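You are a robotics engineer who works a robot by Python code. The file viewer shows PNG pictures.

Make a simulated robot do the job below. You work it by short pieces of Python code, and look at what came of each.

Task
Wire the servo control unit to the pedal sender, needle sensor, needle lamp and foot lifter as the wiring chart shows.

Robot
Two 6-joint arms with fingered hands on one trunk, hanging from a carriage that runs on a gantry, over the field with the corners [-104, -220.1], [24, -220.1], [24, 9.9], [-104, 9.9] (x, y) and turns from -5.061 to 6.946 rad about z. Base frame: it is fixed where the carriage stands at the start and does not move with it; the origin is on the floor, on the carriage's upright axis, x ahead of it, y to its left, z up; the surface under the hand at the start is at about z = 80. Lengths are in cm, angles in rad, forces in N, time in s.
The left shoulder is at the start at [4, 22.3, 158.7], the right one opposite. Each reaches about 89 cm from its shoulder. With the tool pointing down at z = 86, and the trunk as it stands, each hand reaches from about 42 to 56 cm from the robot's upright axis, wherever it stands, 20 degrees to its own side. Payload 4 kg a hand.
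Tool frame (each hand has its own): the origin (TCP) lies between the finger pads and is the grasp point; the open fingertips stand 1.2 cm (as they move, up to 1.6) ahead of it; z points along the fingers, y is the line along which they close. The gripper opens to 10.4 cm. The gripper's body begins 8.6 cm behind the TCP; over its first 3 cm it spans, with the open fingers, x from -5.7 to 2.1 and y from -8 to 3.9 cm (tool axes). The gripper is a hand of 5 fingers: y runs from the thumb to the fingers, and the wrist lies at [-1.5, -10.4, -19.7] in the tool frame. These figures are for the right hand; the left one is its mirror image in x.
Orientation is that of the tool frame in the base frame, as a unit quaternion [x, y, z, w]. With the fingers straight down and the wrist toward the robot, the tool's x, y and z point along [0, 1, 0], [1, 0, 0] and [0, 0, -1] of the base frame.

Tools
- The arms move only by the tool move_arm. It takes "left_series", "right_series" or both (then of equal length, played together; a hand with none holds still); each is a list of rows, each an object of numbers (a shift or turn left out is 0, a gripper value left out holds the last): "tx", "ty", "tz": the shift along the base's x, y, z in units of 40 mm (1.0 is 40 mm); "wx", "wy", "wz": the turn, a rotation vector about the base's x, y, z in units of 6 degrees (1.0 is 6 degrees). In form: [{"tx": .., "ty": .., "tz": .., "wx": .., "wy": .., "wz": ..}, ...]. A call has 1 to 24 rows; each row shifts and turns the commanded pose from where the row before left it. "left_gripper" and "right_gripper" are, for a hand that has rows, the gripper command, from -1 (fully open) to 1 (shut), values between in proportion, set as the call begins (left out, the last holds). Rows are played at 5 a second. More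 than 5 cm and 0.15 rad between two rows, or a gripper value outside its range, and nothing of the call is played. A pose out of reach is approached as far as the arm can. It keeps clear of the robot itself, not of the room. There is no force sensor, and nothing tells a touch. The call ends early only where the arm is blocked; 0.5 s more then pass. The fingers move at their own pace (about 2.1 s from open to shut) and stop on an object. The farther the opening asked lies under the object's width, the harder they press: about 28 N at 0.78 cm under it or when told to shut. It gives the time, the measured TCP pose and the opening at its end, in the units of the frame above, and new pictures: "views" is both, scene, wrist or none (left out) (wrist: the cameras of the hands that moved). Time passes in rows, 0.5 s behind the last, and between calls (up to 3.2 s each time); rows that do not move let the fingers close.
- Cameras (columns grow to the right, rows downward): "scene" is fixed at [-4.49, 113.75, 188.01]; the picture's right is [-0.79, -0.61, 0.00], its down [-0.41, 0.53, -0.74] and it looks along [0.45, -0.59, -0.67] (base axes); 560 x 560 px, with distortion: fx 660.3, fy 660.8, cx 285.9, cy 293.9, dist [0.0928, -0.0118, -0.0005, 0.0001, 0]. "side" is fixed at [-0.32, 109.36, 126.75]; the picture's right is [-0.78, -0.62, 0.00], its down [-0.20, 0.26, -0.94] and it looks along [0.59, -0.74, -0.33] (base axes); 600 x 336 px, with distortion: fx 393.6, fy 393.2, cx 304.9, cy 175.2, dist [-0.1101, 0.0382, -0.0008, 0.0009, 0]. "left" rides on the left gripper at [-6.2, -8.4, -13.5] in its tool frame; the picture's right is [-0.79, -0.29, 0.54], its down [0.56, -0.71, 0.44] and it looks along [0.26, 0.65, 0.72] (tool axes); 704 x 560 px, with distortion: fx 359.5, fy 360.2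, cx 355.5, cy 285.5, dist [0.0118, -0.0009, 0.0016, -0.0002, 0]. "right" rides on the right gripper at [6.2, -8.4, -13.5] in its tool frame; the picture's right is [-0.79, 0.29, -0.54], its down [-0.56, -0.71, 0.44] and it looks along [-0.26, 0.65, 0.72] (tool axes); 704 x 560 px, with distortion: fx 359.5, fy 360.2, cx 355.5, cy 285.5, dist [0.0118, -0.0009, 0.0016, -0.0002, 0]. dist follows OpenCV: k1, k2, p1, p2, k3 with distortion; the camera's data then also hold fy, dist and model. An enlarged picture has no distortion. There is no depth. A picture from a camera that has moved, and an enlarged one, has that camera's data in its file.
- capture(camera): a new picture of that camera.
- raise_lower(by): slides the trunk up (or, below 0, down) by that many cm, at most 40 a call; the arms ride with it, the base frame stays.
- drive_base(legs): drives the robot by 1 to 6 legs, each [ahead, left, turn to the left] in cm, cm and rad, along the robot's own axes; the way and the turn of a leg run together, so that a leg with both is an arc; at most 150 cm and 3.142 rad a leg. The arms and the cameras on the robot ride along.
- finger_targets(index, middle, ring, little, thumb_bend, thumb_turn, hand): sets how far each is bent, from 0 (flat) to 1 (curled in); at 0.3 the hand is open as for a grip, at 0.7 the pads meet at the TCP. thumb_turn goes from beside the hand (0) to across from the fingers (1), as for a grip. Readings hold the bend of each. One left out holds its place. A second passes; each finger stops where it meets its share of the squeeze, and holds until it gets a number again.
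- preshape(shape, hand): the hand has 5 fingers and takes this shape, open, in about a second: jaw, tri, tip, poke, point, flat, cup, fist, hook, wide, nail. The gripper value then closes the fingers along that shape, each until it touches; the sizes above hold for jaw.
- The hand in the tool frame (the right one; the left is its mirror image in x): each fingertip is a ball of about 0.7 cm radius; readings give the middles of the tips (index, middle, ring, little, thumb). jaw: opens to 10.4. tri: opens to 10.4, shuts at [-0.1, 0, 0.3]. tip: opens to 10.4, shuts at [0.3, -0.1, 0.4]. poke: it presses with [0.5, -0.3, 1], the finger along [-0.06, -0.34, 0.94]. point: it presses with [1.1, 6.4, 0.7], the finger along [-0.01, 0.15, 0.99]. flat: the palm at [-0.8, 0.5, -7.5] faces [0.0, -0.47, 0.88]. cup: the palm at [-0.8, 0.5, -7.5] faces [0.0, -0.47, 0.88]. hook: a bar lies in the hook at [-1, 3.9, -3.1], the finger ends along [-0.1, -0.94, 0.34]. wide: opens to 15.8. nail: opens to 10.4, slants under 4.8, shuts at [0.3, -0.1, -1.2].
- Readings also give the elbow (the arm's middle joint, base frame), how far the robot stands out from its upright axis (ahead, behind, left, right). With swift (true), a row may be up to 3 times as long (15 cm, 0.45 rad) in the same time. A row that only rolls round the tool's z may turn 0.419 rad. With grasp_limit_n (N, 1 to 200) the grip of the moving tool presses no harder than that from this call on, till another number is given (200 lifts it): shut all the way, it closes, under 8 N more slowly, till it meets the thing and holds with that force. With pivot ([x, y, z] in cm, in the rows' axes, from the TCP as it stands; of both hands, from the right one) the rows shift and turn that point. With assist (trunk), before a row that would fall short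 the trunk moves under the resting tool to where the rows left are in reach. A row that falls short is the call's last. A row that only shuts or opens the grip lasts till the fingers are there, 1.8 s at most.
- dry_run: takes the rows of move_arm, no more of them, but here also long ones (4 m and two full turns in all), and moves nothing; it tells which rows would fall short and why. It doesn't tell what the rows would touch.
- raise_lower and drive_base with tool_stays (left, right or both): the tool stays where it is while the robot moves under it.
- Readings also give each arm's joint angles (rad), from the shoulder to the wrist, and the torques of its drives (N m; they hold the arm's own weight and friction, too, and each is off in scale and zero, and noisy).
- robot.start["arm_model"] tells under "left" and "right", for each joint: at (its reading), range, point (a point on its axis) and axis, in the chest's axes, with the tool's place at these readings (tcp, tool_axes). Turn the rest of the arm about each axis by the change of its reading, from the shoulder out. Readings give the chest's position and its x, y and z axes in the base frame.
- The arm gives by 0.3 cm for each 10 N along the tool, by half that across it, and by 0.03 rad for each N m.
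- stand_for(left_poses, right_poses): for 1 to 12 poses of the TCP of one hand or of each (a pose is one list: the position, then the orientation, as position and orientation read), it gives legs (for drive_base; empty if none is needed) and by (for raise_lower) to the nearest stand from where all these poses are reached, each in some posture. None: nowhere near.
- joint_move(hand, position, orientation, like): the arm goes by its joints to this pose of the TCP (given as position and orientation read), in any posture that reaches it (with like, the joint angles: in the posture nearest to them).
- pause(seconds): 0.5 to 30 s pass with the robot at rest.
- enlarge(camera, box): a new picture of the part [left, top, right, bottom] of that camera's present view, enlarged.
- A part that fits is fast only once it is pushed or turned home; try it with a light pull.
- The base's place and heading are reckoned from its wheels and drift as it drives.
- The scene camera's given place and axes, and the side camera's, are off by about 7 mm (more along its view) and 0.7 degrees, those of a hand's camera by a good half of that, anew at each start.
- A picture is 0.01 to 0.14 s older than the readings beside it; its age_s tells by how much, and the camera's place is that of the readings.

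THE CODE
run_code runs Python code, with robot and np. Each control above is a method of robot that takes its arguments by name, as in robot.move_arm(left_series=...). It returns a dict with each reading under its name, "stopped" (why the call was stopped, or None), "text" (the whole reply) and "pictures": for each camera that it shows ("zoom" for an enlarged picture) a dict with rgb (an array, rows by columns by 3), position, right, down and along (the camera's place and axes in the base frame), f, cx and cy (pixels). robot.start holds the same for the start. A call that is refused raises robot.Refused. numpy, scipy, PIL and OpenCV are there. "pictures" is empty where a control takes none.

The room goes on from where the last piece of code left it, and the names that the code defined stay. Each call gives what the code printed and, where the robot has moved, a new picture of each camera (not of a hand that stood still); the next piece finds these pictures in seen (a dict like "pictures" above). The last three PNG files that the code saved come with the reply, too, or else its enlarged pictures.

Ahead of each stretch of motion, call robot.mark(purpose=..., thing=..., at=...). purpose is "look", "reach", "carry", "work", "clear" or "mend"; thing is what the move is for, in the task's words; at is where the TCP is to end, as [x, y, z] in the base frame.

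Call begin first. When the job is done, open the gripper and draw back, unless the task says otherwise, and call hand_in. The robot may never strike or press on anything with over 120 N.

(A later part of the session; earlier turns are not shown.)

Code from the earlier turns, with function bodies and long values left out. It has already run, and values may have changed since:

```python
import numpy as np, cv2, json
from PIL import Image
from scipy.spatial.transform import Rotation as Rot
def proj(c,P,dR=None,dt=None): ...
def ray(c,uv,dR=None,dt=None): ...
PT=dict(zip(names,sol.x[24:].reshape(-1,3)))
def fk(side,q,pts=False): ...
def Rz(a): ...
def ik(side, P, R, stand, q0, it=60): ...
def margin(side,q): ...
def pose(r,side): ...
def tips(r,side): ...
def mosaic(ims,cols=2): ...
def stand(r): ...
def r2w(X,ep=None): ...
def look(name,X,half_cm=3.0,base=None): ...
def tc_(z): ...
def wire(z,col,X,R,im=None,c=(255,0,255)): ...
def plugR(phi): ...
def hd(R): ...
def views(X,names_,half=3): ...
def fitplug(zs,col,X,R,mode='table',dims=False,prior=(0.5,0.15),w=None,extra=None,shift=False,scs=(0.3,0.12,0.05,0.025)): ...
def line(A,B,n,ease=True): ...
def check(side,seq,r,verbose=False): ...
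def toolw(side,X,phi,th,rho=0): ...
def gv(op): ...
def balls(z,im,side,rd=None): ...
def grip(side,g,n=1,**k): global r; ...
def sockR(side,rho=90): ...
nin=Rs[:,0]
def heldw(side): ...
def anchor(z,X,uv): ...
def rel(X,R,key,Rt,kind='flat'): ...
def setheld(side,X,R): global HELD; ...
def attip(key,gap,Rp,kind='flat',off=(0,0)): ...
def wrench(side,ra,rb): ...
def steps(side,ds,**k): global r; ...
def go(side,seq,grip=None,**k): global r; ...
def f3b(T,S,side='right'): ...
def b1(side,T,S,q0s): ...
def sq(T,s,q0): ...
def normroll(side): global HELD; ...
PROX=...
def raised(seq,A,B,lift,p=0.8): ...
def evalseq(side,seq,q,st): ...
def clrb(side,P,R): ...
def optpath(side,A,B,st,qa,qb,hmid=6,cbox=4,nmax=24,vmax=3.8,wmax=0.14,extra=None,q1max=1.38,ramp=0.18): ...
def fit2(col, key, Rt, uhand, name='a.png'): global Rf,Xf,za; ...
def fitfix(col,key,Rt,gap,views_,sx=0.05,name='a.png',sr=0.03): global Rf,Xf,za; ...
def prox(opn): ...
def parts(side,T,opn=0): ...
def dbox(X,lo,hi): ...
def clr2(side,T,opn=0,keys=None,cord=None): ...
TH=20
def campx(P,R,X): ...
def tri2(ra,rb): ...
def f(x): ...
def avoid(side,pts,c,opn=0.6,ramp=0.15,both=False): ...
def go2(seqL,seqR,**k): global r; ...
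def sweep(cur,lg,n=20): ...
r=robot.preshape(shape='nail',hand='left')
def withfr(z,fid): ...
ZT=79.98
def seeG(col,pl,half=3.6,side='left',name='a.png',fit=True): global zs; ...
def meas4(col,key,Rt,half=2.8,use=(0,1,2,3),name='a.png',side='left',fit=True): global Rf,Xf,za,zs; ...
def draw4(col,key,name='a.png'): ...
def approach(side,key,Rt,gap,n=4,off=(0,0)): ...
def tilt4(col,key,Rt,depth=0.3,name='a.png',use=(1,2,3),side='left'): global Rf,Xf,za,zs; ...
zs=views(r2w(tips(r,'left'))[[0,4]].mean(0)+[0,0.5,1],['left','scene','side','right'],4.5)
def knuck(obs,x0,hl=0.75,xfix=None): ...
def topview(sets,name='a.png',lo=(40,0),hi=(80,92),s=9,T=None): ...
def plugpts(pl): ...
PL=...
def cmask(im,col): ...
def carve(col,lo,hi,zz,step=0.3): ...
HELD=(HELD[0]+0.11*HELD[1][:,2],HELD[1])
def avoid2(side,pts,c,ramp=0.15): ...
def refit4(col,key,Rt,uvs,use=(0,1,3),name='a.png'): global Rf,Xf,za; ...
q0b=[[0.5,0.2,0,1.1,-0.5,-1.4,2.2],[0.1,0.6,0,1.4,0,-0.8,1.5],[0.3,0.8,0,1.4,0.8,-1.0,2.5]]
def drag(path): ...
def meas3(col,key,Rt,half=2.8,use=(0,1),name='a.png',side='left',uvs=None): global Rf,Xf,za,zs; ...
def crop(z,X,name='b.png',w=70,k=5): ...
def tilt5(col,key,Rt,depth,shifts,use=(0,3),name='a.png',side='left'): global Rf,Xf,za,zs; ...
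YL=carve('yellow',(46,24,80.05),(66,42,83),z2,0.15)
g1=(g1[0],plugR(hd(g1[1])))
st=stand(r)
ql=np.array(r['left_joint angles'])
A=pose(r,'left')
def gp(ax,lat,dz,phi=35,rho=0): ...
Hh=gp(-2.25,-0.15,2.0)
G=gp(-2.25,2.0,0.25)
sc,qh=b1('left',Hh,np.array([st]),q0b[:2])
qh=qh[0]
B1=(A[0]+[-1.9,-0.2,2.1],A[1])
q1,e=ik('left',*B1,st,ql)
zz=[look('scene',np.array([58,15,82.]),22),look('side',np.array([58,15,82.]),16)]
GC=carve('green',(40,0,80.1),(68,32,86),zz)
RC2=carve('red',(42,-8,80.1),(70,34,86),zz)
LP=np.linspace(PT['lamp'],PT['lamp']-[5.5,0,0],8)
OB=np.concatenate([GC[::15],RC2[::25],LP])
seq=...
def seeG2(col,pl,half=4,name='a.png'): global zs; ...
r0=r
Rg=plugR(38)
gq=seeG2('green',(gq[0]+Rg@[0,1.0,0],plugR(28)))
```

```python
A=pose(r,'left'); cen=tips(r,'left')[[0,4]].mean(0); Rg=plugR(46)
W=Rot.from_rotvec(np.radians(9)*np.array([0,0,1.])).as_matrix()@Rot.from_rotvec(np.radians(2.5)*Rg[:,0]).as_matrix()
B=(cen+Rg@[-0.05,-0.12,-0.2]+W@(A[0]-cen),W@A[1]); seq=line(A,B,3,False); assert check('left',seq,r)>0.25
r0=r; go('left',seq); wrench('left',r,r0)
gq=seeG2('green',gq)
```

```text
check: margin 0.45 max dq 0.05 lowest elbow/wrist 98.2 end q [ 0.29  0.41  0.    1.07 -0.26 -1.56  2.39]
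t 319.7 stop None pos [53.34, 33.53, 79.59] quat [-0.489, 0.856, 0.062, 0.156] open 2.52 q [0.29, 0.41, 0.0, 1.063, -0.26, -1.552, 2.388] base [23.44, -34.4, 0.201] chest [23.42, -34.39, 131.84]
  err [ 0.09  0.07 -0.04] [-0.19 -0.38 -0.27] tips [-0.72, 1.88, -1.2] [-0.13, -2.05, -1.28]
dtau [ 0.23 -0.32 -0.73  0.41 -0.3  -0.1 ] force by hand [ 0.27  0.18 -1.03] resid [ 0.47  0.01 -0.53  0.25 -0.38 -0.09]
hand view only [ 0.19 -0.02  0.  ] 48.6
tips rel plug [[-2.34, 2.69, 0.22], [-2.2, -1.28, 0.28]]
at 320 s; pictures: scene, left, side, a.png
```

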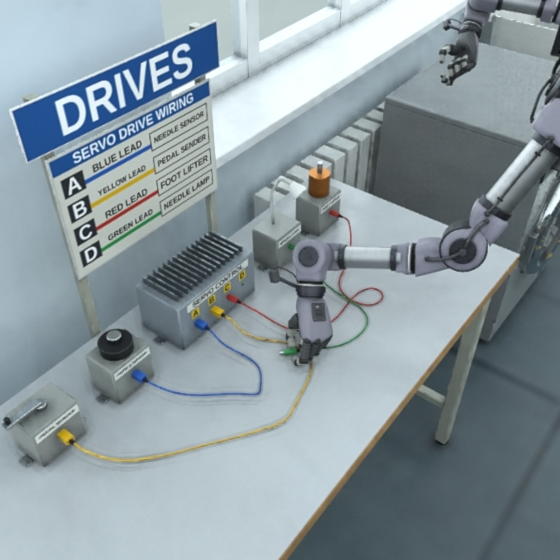

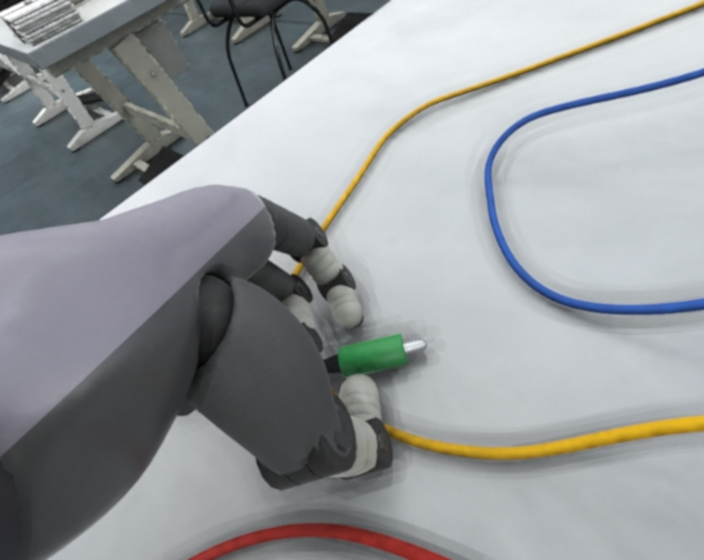

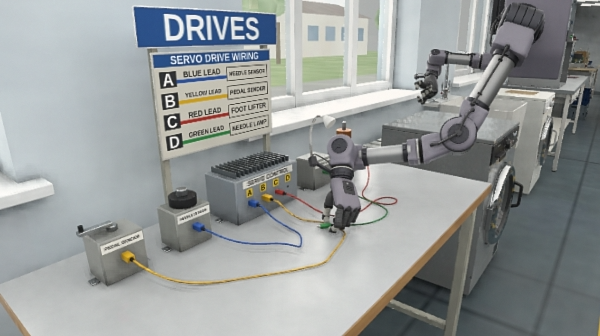

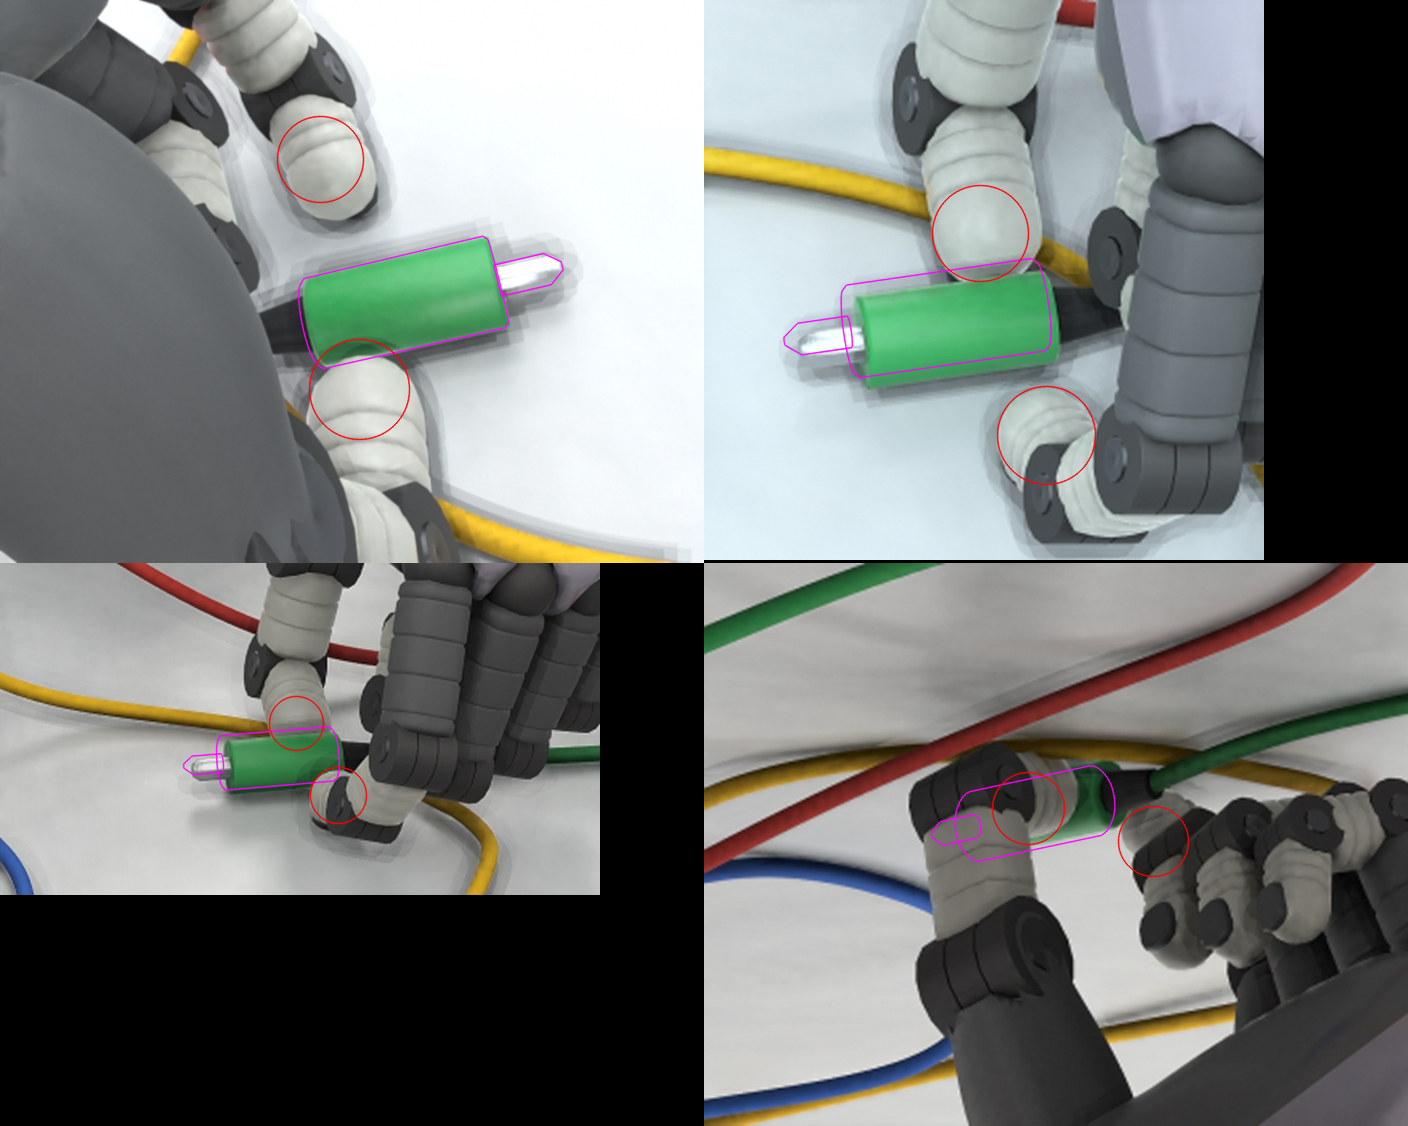

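```python
grip('left',1,2,grasp_limit_n=8)
gq=seeG2('green',(gq[0]+0.4*gq[1][:,1],gq[1]),3.2)
h=fitplug([zs[0]],'green',*gq,mode='free',w=[1],extra=lambda X,R:np.array([(X[2]-ZT-0.675)/0.03,R[2,0]/0.01]),prior=(0.5,0.1)); print(h[0],hd(h[1]),h[1][2])
setheld('left',*h); normroll('left'); print(HELD); print((np.array(r['left_fingertips'])[[0,4]]-HELD[0])@HELD[1])
```

```text
t 321.2 stop None pos [53.33, 33.56, 79.59] quat [-0.489, 0.856, 0.062, 0.156] open 0.64 q [0.29, 0.412, 0.0, 1.061, -0.26, -1.552, 2.388] base [23.44, -34.4, 0.201] chest [23.42, -34.38, 131.84]
  tips [-0.61, 0.57, -1.18] [-0.01, -1.62, -1.31] [0.75, 0.95, 0.98, 0.99, 0.5, 1.0]
hand view only [-0.02 -0.58  0.  ] 43.3
tips rel plug [[-2.3, 1.38, 0.22], [-2.29, -0.9, 0.25]]
[55.49 34.7  80.65] 43.18561904587909 [ 0.   -0.01  1.  ]
(array([-2.24, -1.37, -0.28]), array([[-0.9 , -0.29, -0.32],
       [-0.27,  0.96, -0.08],
       [ 0.33,  0.01, -0.95]]))
[[-2.3   1.38  0.18]
 [-2.28 -0.89  0.29]]
at 321 s; pictures: scene, left, side, a.png
```

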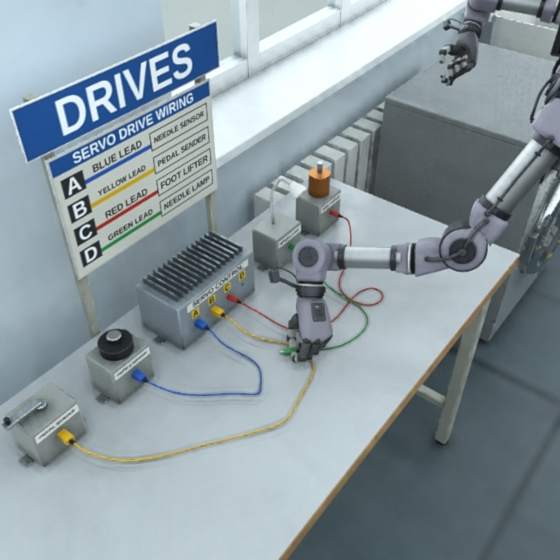

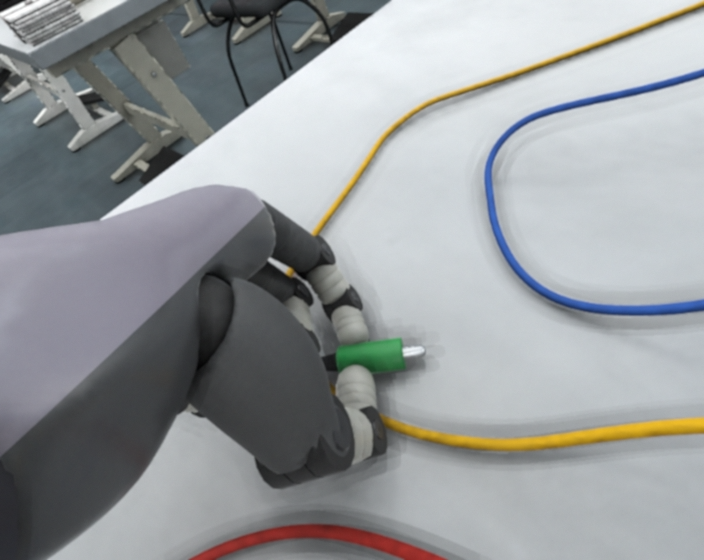

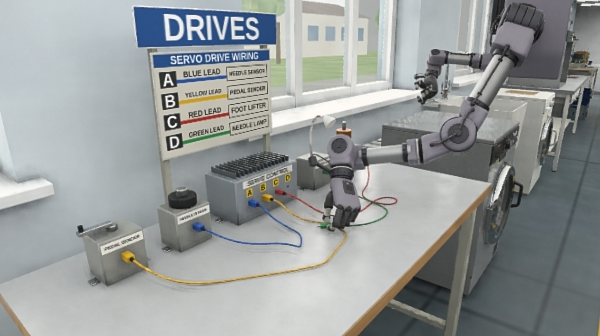

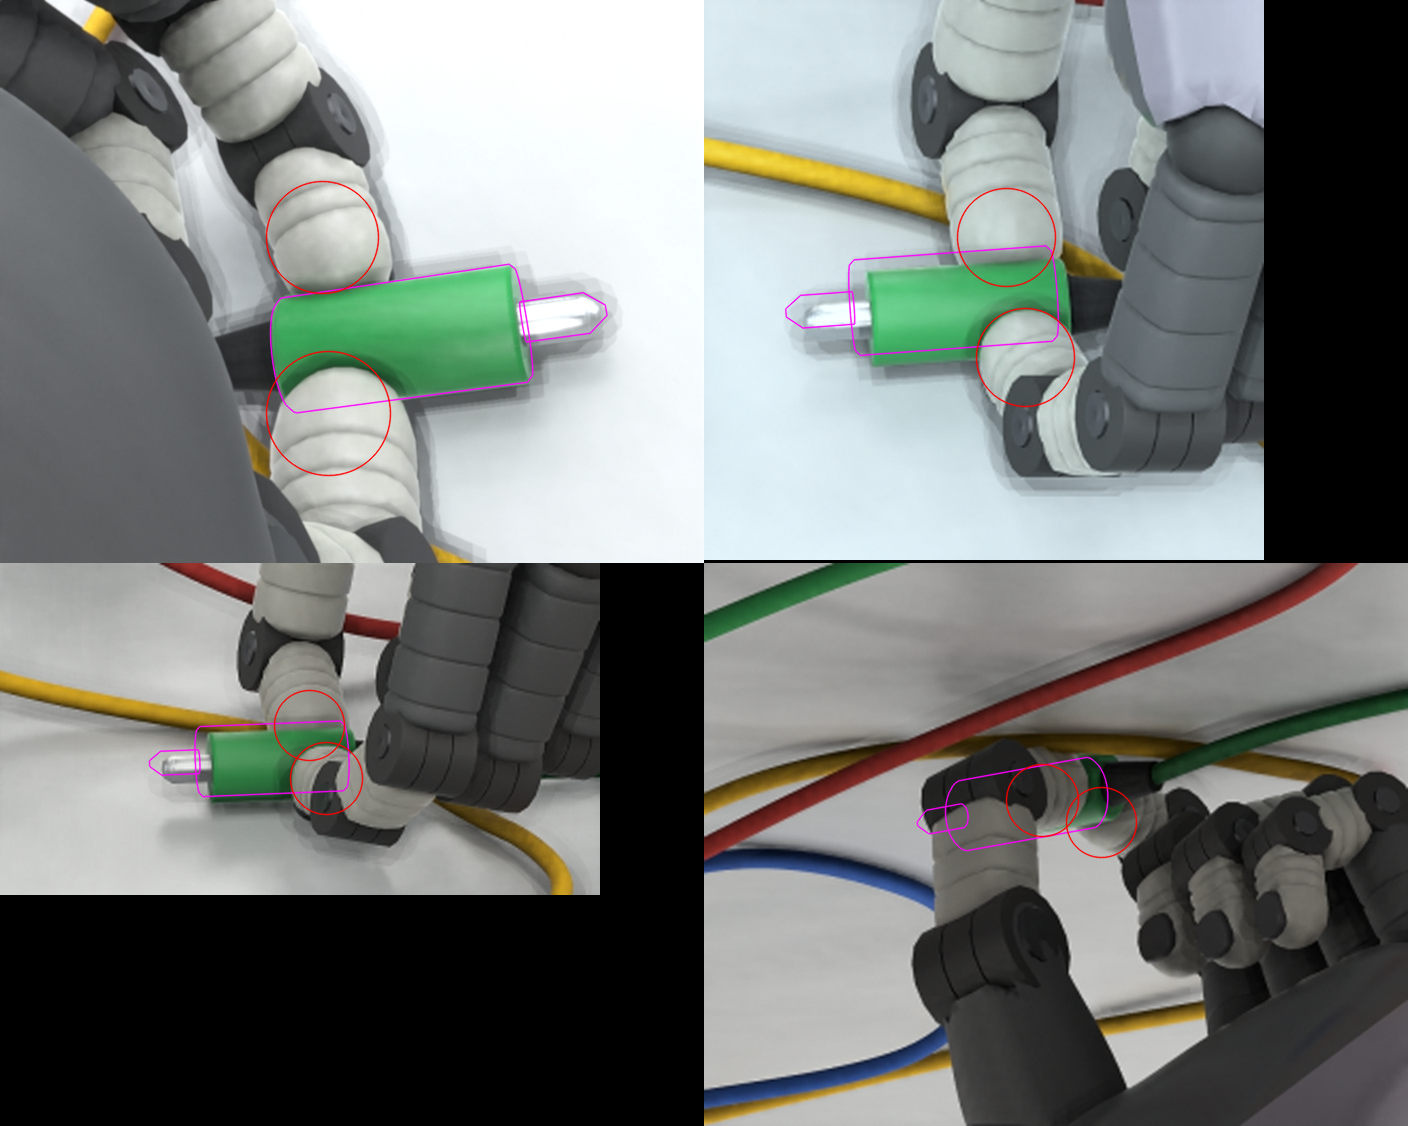

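```python
HELD=(np.array([-2.24,-1.15,-0.22]),HELD[1])
st=stand(r); ql=np.array(r['left_joint angles']); A=pose(r,'left')
Rd=sockR('left',7); B=attip('D',2.4,Rd,'round'); qb=b1('left',B,np.array([st]),q0b[:2])[1][0]
T=attip('D',-1.3,Rd,'round'); X,rad=parts('left',T); print('lamp head',(np.linalg.norm(X-[71.5,9.2,102.3],axis=1)-3.2-rad).min().round(2),clr2('left',T,0,['C']),b1('left',T,np.array([st]),q0b[:2]))
OB=np.concatenate([RC2[RC2[:,1]>24][::8],YL[YL[:,0]>58][::40],PL])
A1=(A[0]+[0,0,2.2],A[1]); q1,e=ik('left',*A1,st,ql)
seq=[(A[0]+[0,0,0.6],A[1]),(A[0]+[0,0,1.4],A[1]),A1]+optpath('left',A1,B,st,q1,qb,hmid=5.5,cbox=4,nmax=21,vmax=2.4,wmax=0.1,ramp=0.3,extra=avoid2('left',OB,1.8,0.25))
check('left',seq,r)
for T in seq:
    Xq=r2w(T[0]+T[1]@HELD[0]); print(Xq.round(1),hd(T[1]@HELD[1]).round(0),(T[1]@HELD[1])[2,0].round(2),clr2('left',T,0,['C'],OB),np.linalg.norm(OB-Xq,axis=1).min().round(1))
```

```text
lamp head 3.1 {'table': (4.73, 18), 'box': (0.88, 20), 'C': (-0.08, 7)} (array([0.66]), array([[ 0.53,  0.31,  0.  ,  1.01, -0.19, -1.3 ,  1.68]]))
rows 9 table [3.3, 4.7, 5.7, 6.3, 6.8, 6.9, 6.4, 5.5, 4.7] 
boxes [9.8, 9.1, 8.8, 8.4, 7.6, 6.4, 5.5, 5.2, 4.6] elbow z 102.7
check: margin 0.32 max dq 0.09 lowest elbow/wrist 98.8 end q [ 0.39  0.35  0.    1.2  -0.13 -1.37  1.69]
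[55.3 34.8 81.2] 43.0 0.0 {'table': (0.94, 18), 'box': (10.35, 27), 'C': (11.08, 25), 'cord': (2.33, 20)} 4.3
[55.3 34.8 82. ] 43.0 0.0 {'table': (1.74, 18), 'box': (10.68, 15), 'C': (11.34, 21), 'cord': (2.83, 20)} 4.6
[55.3 34.8 82.8] 43.0 0.0 {'table': (2.54, 18), 'box': (10.58, 15), 'C': (11.37, 21), 'cord': (3.41, 20)} 4.9
[56.4 34.1 83.7] 41.0 -0.02 {'table': (3.48, 18), 'box': (9.8, 15), 'C': (10.77, 21), 'cord': (3.24, 20)} 4.6
[58. 33. 85.] 37.0 -0.04 {'table': (4.73, 18), 'box': (9.06, 15), 'C': (10.27, 21), 'cord': (3.19, 20)} 3.9
[59.7 31.9 86.1] 32.0 -0.05 {'table': (5.69, 18), 'box': (8.77, 15), 'C': (9.41, 20), 'cord': (3.43, 1)} 3.1
[61.4 30.8 86.9] 27.0 -0.05 {'table': (6.34, 18), 'box': (8.42, 15), 'C': (8.6, 20), 'cord': (3.4, 0)} 3.1
[63.2 29.6 87.3] 21.0 -0.05 {'table': (6.78, 18), 'box': (7.58, 15), 'C': (7.88, 0), 'cord': (3.31, 0)} 3.4
[65.1 28.7 87.4] 15.0 -0.05 {'table': (6.87, 18), 'box': (6.44, 15), 'C': (6.28, 0), 'cord': (2.72, 18)} 3.9
[66.9 28.  87. ] 10.0 -0.05 {'table': (6.43, 18), 'box': (5.53, 15), 'C': (4.72, 0), 'cord': (1.88, 18)} 4.4
[68.5 27.5 86.1] 4.0 -0.03 {'table': (5.52, 18), 'box': (5.16, 15), 'C': (2.95, 18), 'cord': (1.02, 18)} 4.5
[69.7 27.2 85.4] 0.0 0.0 {'table': (4.73, 18), 'box': (4.58, 20), 'C': (1.88, 18), 'cord': (0.48, 2)} 4.8
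at 321 s; pictures: none, as the robot has not moved
```

```python
Rd=sockR('left',3); B=attip('D',2.4,Rd,'round'); qb=b1('left',B,np.array([st]),q0b[:2])[1][0]
T=attip('D',-1.3,Rd,'round'); X,rad=parts('left',T); print('lamp head',(np.linalg.norm(X-[71.5,9.2,102.3],axis=1)-3.2-rad).min().round(2),clr2('left',T,0,['C']))
seq=[(A[0]+[0,0,0.6],A[1]),(A[0]+[0,0,1.4],A[1]),A1]+optpath('left',A1,B,st,q1,qb,hmid=5.5,cbox=4,nmax=21,vmax=2.4,wmax=0.1,ramp=0.3,extra=avoid2('left',OB,1.8,0.25))
assert check('left',seq,r)>0.25 and min(clr2('left',T,0,['C'],OB)['cord'][0] for T in seq)>0.3
robot.mark(purpose='carry',thing='green plug to socket D',at=B[0].round(1).tolist())
go('left',seq,1,grasp_limit_n=20)
meas3('green','D',Rd,3.1)
```

```text
lamp head 1.86 {'table': (4.94, 18), 'box': (0.88, 20), 'C': (0.13, 7)}
rows 9 table [3.2, 4.4, 5.5, 6.3, 6.9, 7.0, 6.6, 5.7, 4.9] 
boxes [9.9, 8.9, 8.1, 7.1, 6.1, 5.1, 4.4, 4.1, 4.1] elbow z 101.9
check: margin 0.38 max dq 0.09 lowest elbow/wrist 98.8 end q [ 0.38  0.33  0.    1.21 -0.22 -1.34  1.71]
t 324.1 stop None pos [67.46, 27.36, 84.33] quat [-0.152, 0.974, -0.043, 0.162] open 0.43 q [0.379, 0.326, 0.0, 1.201, -0.223, -1.333, 1.723] base [23.44, -34.4, 0.201] chest [23.4, -34.39, 131.84]
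  err [ 0.04 -0.11 -0.08] [ 0.06 -0.1   0.25] tips [-0.61, 0.57, -1.18] [0.31, -1.42, -1.28]
left hole None [570.5 246. ]
scene hole [155.  215.3] [154.4 214.6]
side hole [212.  135.9] [211.4 134.9]
right hole None [206.6 283.6]
tip rel socket [-2.58 -0.39 -0.63] front [-3.52 -0.28 -0.5 ] rot err deg (roll,pitch,yaw) [ 1.75  7.67 -7.25]
moved in hand [-0.2  -0.17 -0.42] [ 1.68  7.78 -7.49]
at 324 s; pictures: scene, left, side, a.png
```

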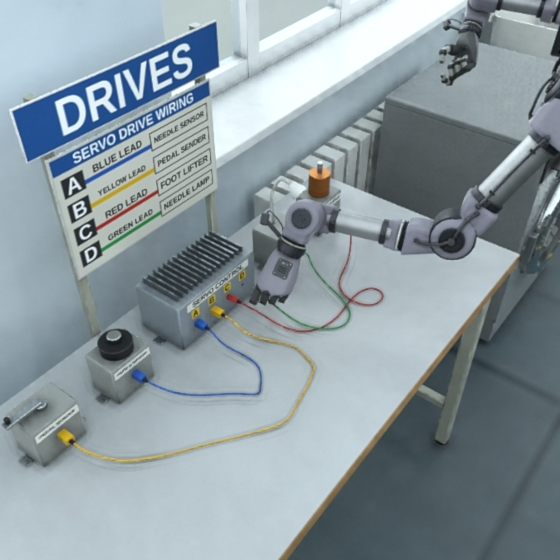

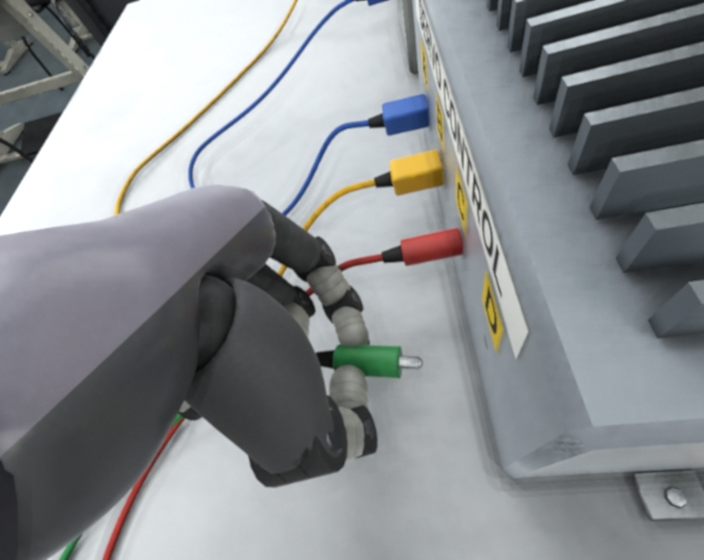

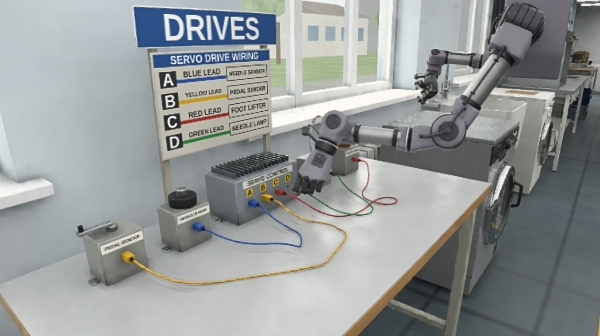

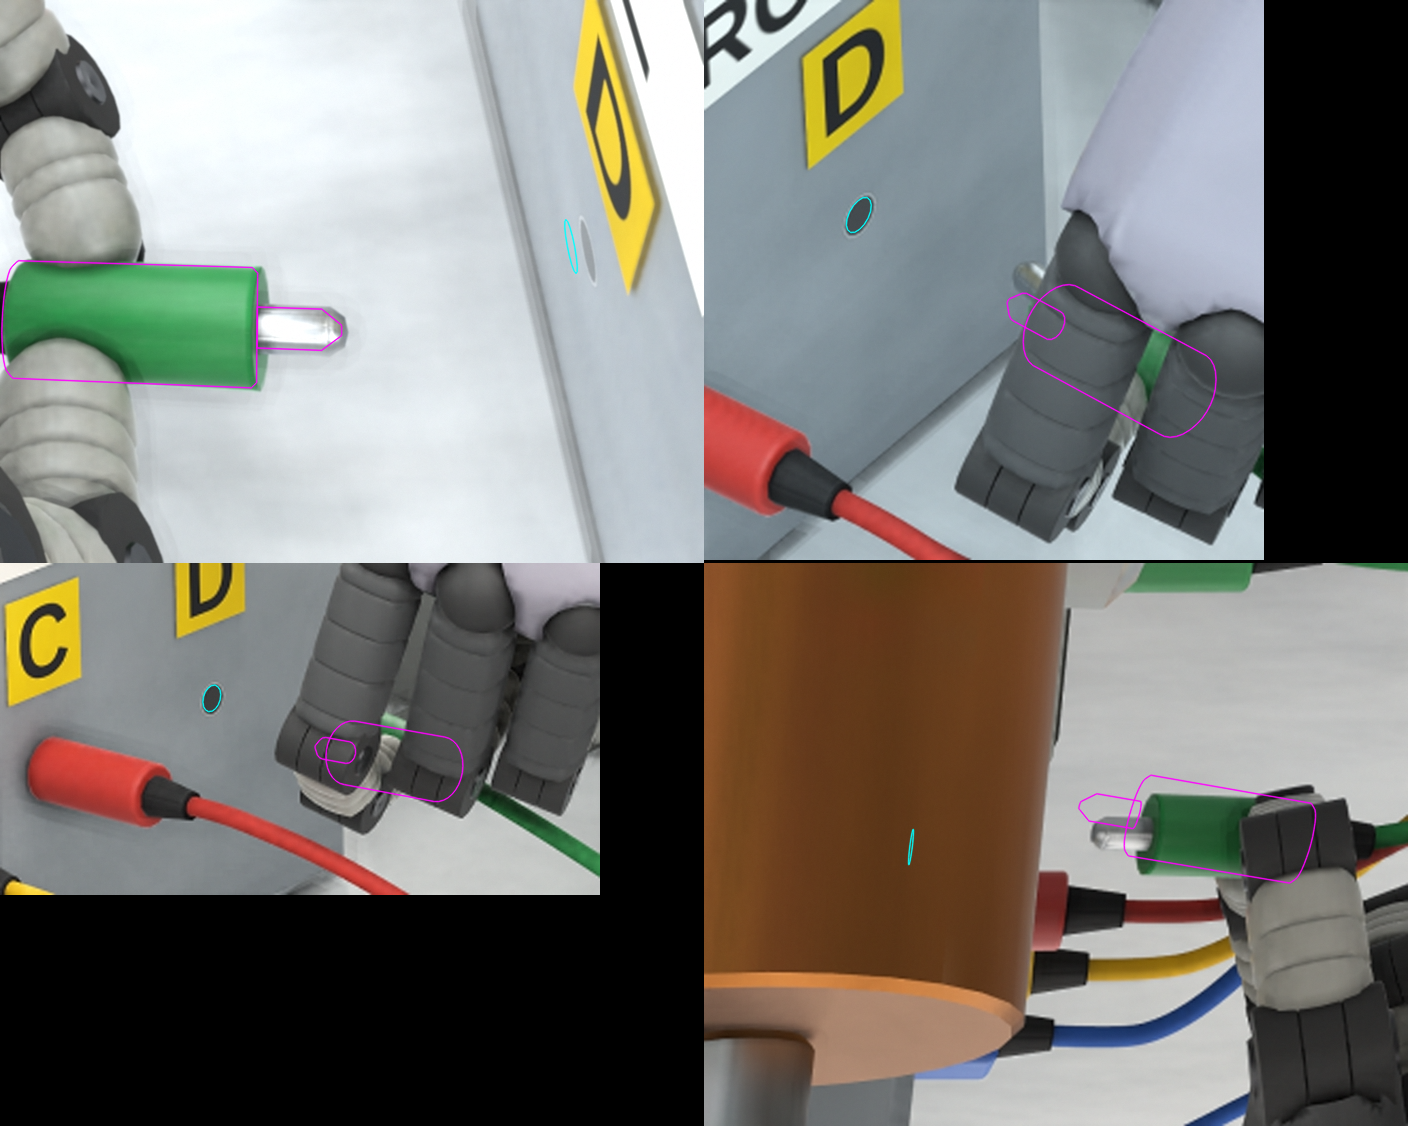

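```python
Xr=PT['C']-nin*2.85; print(proj(tc_(zs[3]),Xr))
za=[anchor(zs[0],PT['D'],(588,251)),anchor(zs[1],PT['D'],(155,215.3)),anchor(zs[2],PT['D'],(212,135.9)),anchor(zs[3],Xr,(364,346))]
SH=[(za[i]['cx']-zs[i]['cx'],za[i]['cy']-zs[i]['cy']) for i in range(4)]; SF=[z['f'] for z in zs]
Xh,Rh=heldw('left')
Xf,Rf=fitplug([za[0],za[3]],'green',Xh+[-0.3,-0.2,-0.1],Rh,mode='free',w=[1,1]); rel(Xf,Rf,'D',Rd,'round'); draw4('green','D')
print(proj(tc_(za[1]),Xf+0.95*Rf[:,0]))
```

```text
[351.26 353.54]
left anchor shift px [17.52  5.01]
scene anchor shift px [0.59 0.73]
side anchor shift px [0.63 0.96]
right anchor shift px [12.74 -7.54]
tip rel socket [-2.62 -0.51  0.02] front [-3.56 -0.36  0.01] rot err deg (roll,pitch,yaw) [ 1.48 -0.35 -9.21]
[312.26 267.08]
at 324 s; pictures: a.png
```

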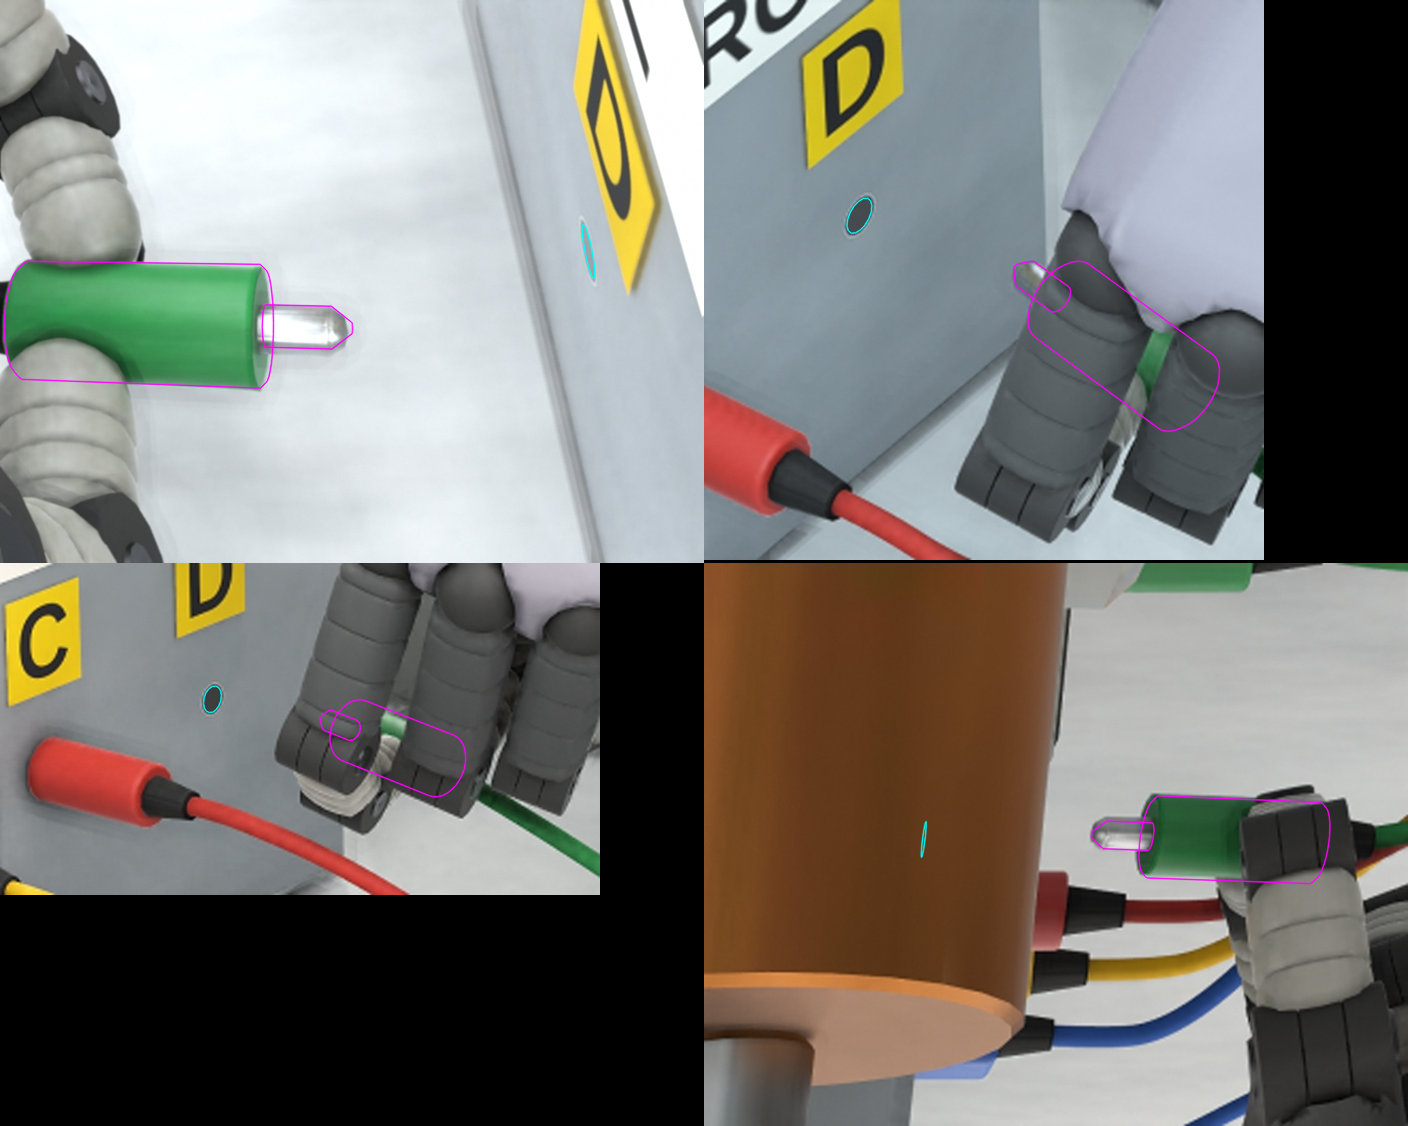

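```python
setheld('left',Xf,Rf); normroll('left'); PROX0=PROX.copy()
for i in (0,18,7): PROX[i,1]-=0.3
PROX[19,1]-=0.2
for i,k in ((1,1),(20,0.9),(12,0.4)): PROX[i,0]-=0.25*k; PROX[i,1]-=0.1*k
for rho in (3,6,9,12,15):
    T=attip('D',-1.3,sockR('left',rho),'round'); X,rad=parts('left',T); d=np.linalg.norm(X-[71.5,9.2,102.3],axis=1)-3.2-rad
    print(rho,'lamp head',d.min().round(2),d.argmin(),X[15].round(1),clr2('left',T,0,['C'],RC2[RC2[:,1]>24][::4]),clr2('left',T,0.45,['C'])['C'])
X,rad=parts('left',pose(r,'left')); zz=[look(n,np.array([65,14,101.]),12) for n in('scene','side','right')]; ims=[]
for z in zz:
    im=z['rgb'].copy(); tc=tc_(z)
    for Xc,rr in ((np.array([71.5,9.2,102.3]),3.2),(X[15],5.3),(X[14],3.8),(X[16],1.1),(X[17],1.1)): cv2.circle(im,tuple(int(a) for a in proj(tc,Xc)),int(rr*z['f']/((Xc-tc['position'])@tc['along'])),(255,0,0),1)
    ims.append(im)
Image.fromarray(mosaic(ims,2)).save('a.png'); print(X[15])
```

```text
3 lamp head 0.34 15 [ 68.1  17.2 103.9] {'table': (4.89, 18), 'box': (0.14, 21), 'C': (0.6, 7), 'cord': (0.64, 2)} (0.32, 7)
6 lamp head 1.32 15 [ 68.1  18.2 104.4] {'table': (4.76, 18), 'box': (0.14, 21), 'C': (0.49, 7), 'cord': (0.5, 2)} (0.2, 7)
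9 lamp head 2.34 15 [ 68.1  19.2 104.8] {'table': (4.63, 18), 'box': (0.14, 21), 'C': (0.4, 7), 'cord': (0.38, 2)} (0.12, 7)
12 lamp head 3.38 15 [ 68.1  20.2 105.2] {'table': (4.5, 18), 'box': (0.15, 21), 'C': (0.28, 19), 'cord': (0.27, 2)} (0.08, 7)
15 lamp head 4.44 15 [ 68.1  21.2 105.5] {'table': (4.37, 18), 'box': (0.15, 21), 'C': (0.12, 19), 'cord': (0.18, 2)} (-0.06, 19)
[ 62.57  17.78 103.85]
at 324 s; pictures: a.png
```

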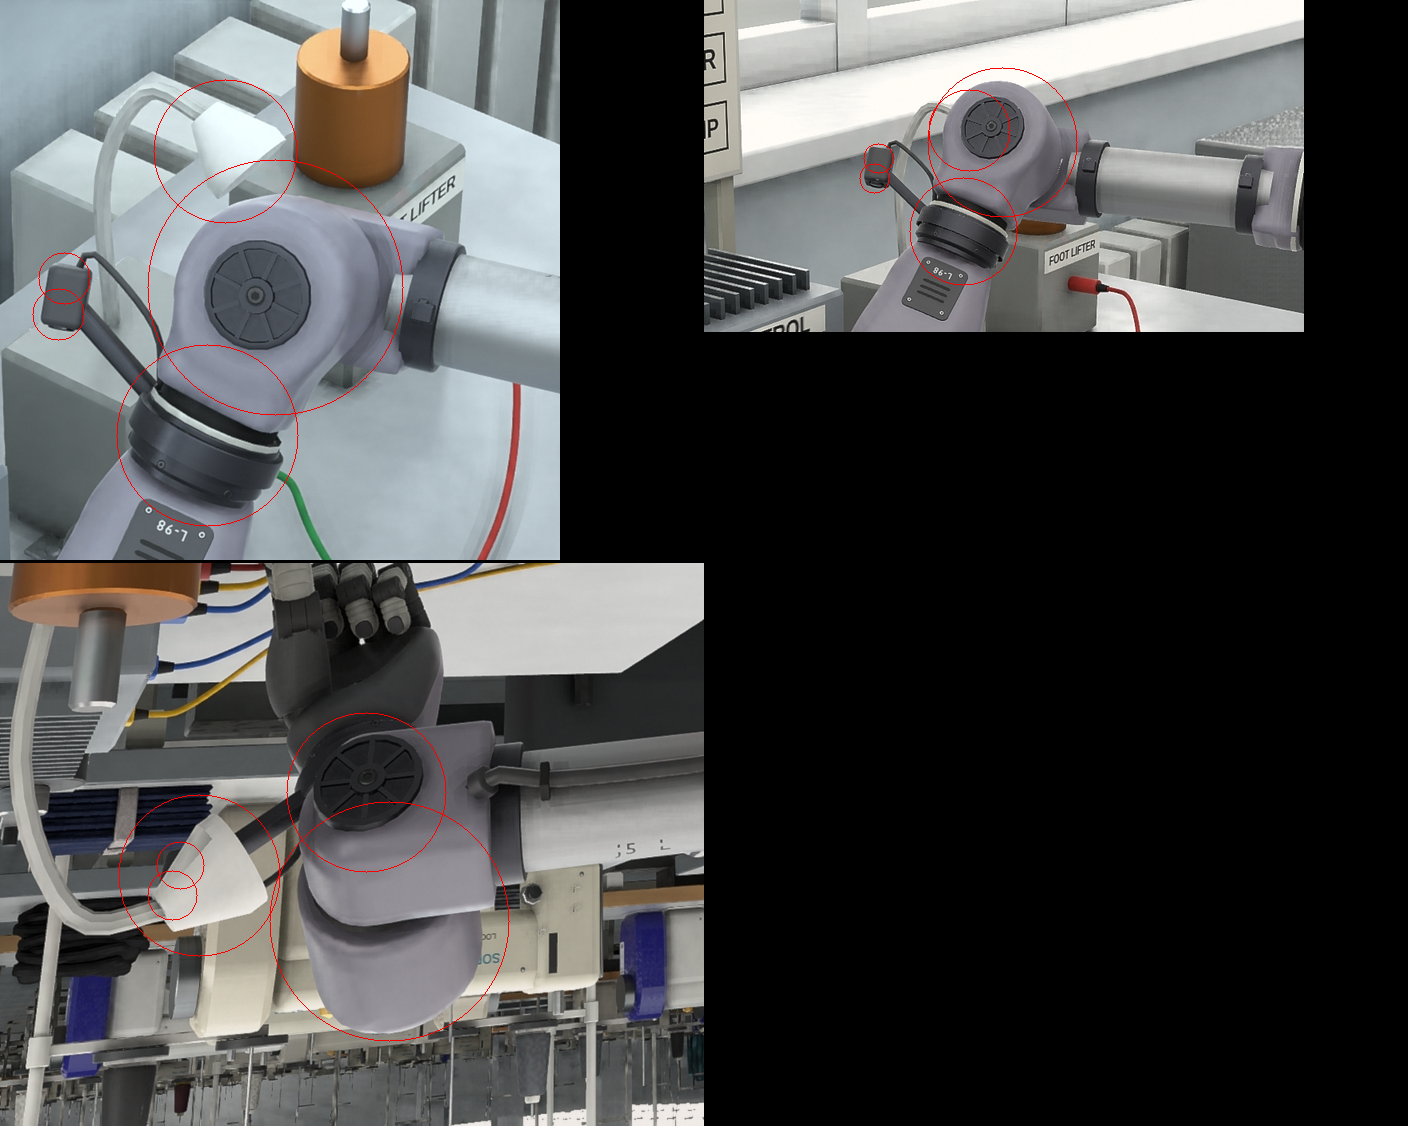

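```python
st=stand(r); ql=np.array(r['left_joint angles'])
def wristgeo(q,st):
    p,R,o,a=fk('left',q,True); Rb=Rz(st[2]); t=np.array([st[0],st[1],st[3]]); return r2w(o@Rb.T+t),a@Rb.T
o,a=wristgeo(ql,st); print(o.round(1),a.round(2))
tc=tc_(zz[2]); p,d=ray(tc,(368+1.5,218-3)); A_=np.c_[a[5],-d]; s=np.linalg.lstsq(A_,p-o[5],rcond=None)[0]; print('disc at',s[0],o[5]+s[0]*a[5],'miss',np.linalg.norm(A_@s-(p-o[5])))
ims=[]
def ring(c,n,rad):
    n=n/np.linalg.norm(n); u=np.cross(n,[0,0,1.]); u/=np.linalg.norm(u); v=np.cross(n,u); t=np.linspace(0,2*np.pi,24,endpoint=False); return c+rad*(np.cos(t)[:,None]*u+np.sin(t)[:,None]*v)
LH=np.concatenate([ring(np.array([70.45,9.1,101.55]),np.array([0.78,0,0.62]),2.0),ring(np.array([72.9,9.1,103.5]),np.array([0.78,0,0.62]),0.9)])
for z in zz+[look('left',np.array([71.5,9.2,102.]),9)][:0]:
    im=z['rgb'].copy(); tc=tc_(z)
    for ss_,rr in ((s[0],2.2),(s[0]*0.9,3.0),(s[0]*0.4,3.2)): cv2.polylines(im,[(proj(tc,ring(o[5]+ss_*a[5],a[5],rr))*8).astype(np.int32)],True,(255,0,0),1,cv2.LINE_AA,3)
    for k in (0,24): cv2.polylines(im,[(proj(tc,LH[k:k+24])*8).astype(np.int32)],True,(0,0,255),1,cv2.LINE_AA,3)
    ims.append(im)
Image.fromarray(mosaic(ims,2)).save('a.png')
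```

```text
[[ 24.3 -18.6 131.8]
 [ 22.9 -11.7 131.8]
 [ 25.8  -7.7 122.8]
 [ 35.3   2.1 102.7]
 [ 44.4   6.1 100.1]
 [ 62.6  17.7 103.8]
 [ 63.1  20.7  99.2]] [[ 0.2  -0.98  0.  ]
 [ 0.91  0.19  0.37]
 [ 0.    0.    0.  ]
 [ 0.31 -0.9  -0.3 ]
 [-0.95 -0.31 -0.03]
 [ 0.28 -0.82 -0.5 ]
 [-0.09 -0.54  0.83]]
disc at 9.581253055820637 [65.31  9.91 98.96] miss 0.19422044662994553
at 324 s; pictures: a.png
```

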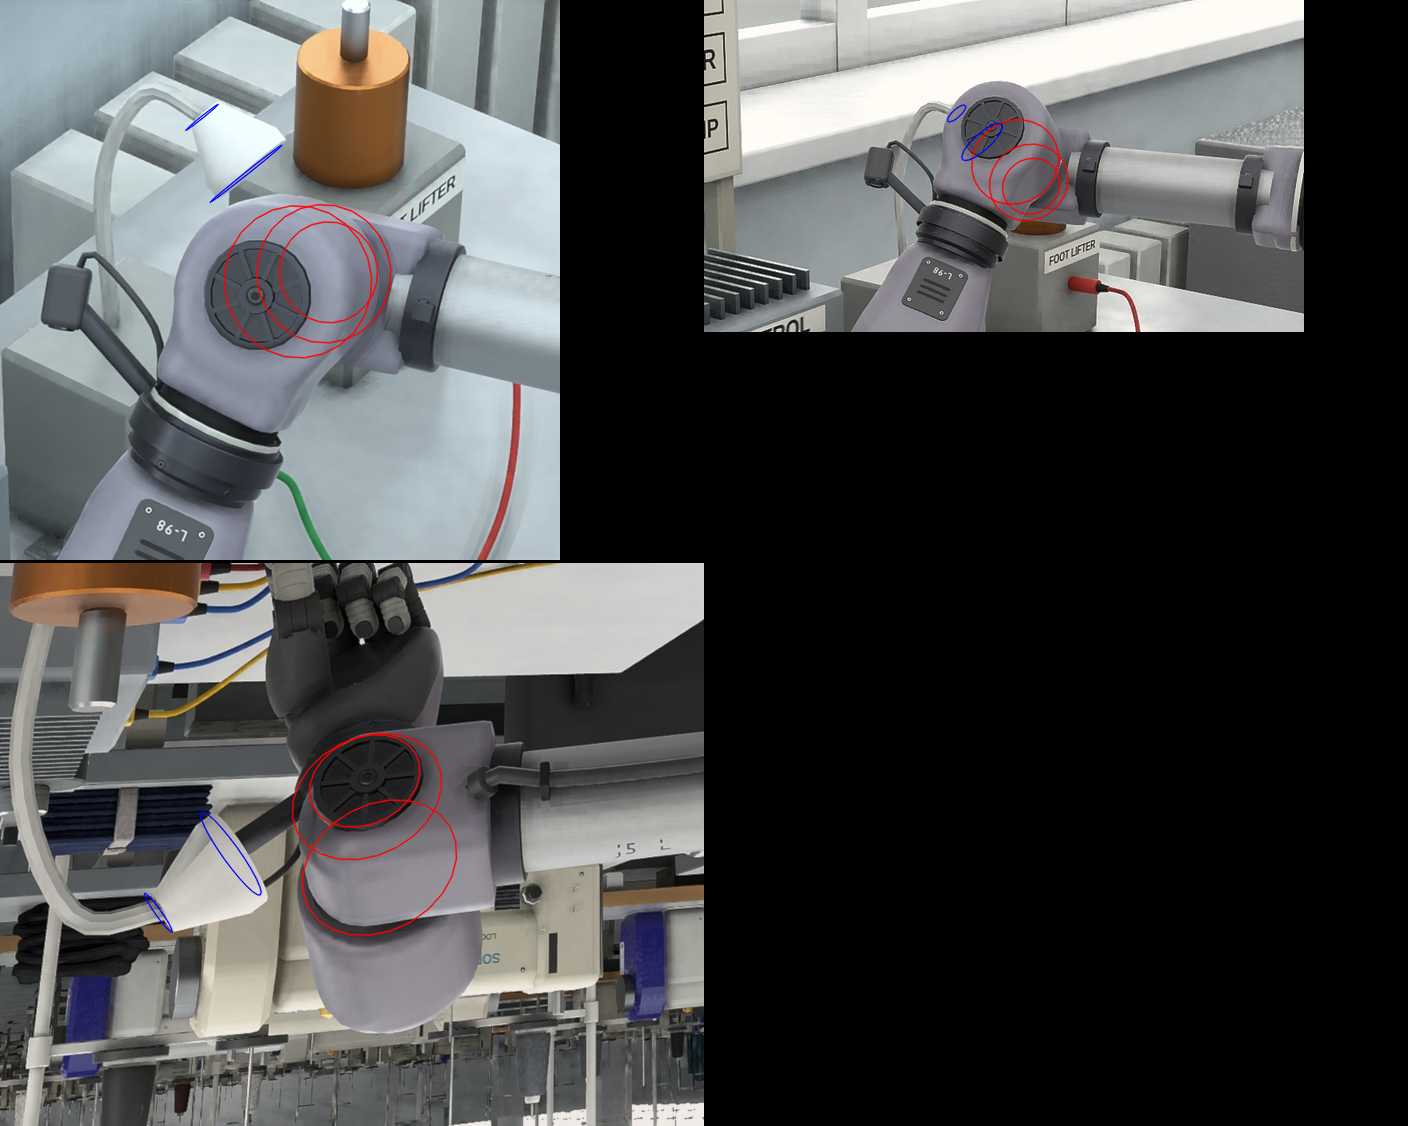

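```python
nl=np.array([0.78,0,0.62]); LH=np.concatenate([ring(np.array([70.3,9.05,101.75])*(1-t)+np.array([72.9,9.05,103.5])*t,nl,2.05*(1-t)+0.9*t) for t in(0,0.33,0.66,1)]+[np.array([[73.8,9,104.1],[75,9,104.4],[76.5,9,104],[77.8,9,102],[78.5,9,99]])])
def dcyl(X,c,n,s0,s1,rad):
    v=X-c; t=v@n; rr=np.linalg.norm(v-t[:,None]*n,axis=1); a_=np.maximum(s0-t,t-s1); b_=rr-rad
    return (np.hypot(np.maximum(a_,0),np.maximum(b_,0))+np.minimum(np.maximum(a_,b_),0)).min()
def lampclr(T,st,q0):
    q,e=ik('left',*T,st,q0); o,a=wristgeo(q,st); n=a[5]; f=a[4]
    d=min([dcyl(LH,o[5]+k*f,n,2.5,9.1,3.1) for k in(0,2,4)]+[dcyl(LH,o[5],n,9,9.7,2.3),dcyl(LH,o[5],n,-3.5,3,3.6),dcyl(LH,o[5],-a[6],0,9,3.7)]); return d,margin('left',q) if e<0.2 else -1
def capsd(X,rad,key):
    ax=np.clip((PT[key]-X)@nin,0,4.2); rr=np.where(ax<2.85,0.675,0.45-(ax-2.85)*0.11); d=np.linalg.norm(X-(PT[key]-ax[:,None]*nin),axis=1)-rr-rad
    ax=np.clip((PT[key]-X)@nin,0,2.85); v=X-(PT[key]-ax[:,None]*nin); lat=np.linalg.norm(v-(v@nin)[:,None]*nin,axis=1); d2=np.hypot(np.maximum(lat-0.675,0),v@nin)-rad
    d=np.minimum(d,d2); return round(float(d.min()),2),int(d.argmin())
print('now',lampclr(pose(r,'left'),st,ql))
for rho in (6,9,12,15,18,21):
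    Ts_=[attip('D',g,sockR('left',rho),'round') for g in(2.4,1,-0.2,-1.4)]; X,rad=parts('left',Ts_[-1]); X2,_=parts('left',Ts_[-1],0.3)
    print(rho,'lamp',[round(lampclr(T,st,ql)[0],1) for T in Ts_],'C',capsd(X,rad,'C'),capsd(X2,rad,'C'),'| up10',round(lampclr(Ts_[-1],(st[0],st[1],st[2],st[3]+8),ql)[0],1),'dn10',round(lampclr(Ts_[-1],(st[0],st[1],st[2],st[3]-8),ql)[0],1),
      'north15',np.round(lampclr(Ts_[-1],(st[0]-5,st[1]+15,0,st[3]),ql),2),'north30',np.round(lampclr(Ts_[-1],(10,-4,-0.2,st[3]),ql),2),'S2',np.round(lampclr(Ts_[-1],(2.2,8.8,-0.34,st[3]),ql),2))
```

```text
now (np.float64(2.399611065447997), np.float64(0.6695118177500996))
6 lamp [np.float64(0.5), np.float64(-0.6), np.float64(-1.3), np.float64(-1.4)] C (0.82, 7) (0.6, 7) | up10 -1.5 dn10 -1.4 north15 [-1.21  0.4 ] north30 [-0.05  0.31] S2 [1.12 0.38]
9 lamp [np.float64(0.5), np.float64(-0.3), np.float64(-0.3), np.float64(-0.6)] C (0.63, 19) (0.48, 7) | up10 -0.5 dn10 -0.7 north15 [-0.56  0.38] north30 [-0.18  0.3 ] S2 [1.17 0.37]
12 lamp [np.float64(1.1), np.float64(0.7), np.float64(0.3), np.float64(-0.1)] C (0.44, 19) (0.37, 7) | up10 -0.0 dn10 -0.0 north15 [0.02 0.37] north30 [0.28 0.29] S2 [1.19 0.36]
15 lamp [np.float64(2.2), np.float64(1.7), np.float64(1.3), np.float64(1.0)] C (0.26, 19) (0.17, 19) | up10 1.0 dn10 0.9 north15 [1.16 0.35] north30 [0.96 0.28] S2 [1.57 0.35]
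18 lamp [np.float64(3.3), np.float64(2.8), np.float64(2.3), np.float64(2.0)] C (0.07, 19) (-0.06, 19) | up10 2.0 dn10 2.0 north15 [2.27 0.34] north30 [2.   0.27] S2 [2.46 0.35]
21 lamp [np.float64(4.3), np.float64(3.8), np.float64(3.3), np.float64(3.1)] C (-0.13, 19) (-0.28, 19) | up10 2.8 dn10 3.1 north15 [3.34 0.33] north30 [3.08 0.26] S2 [3.45 0.34]
at 324 s; pictures: none, as the robot has not moved
```

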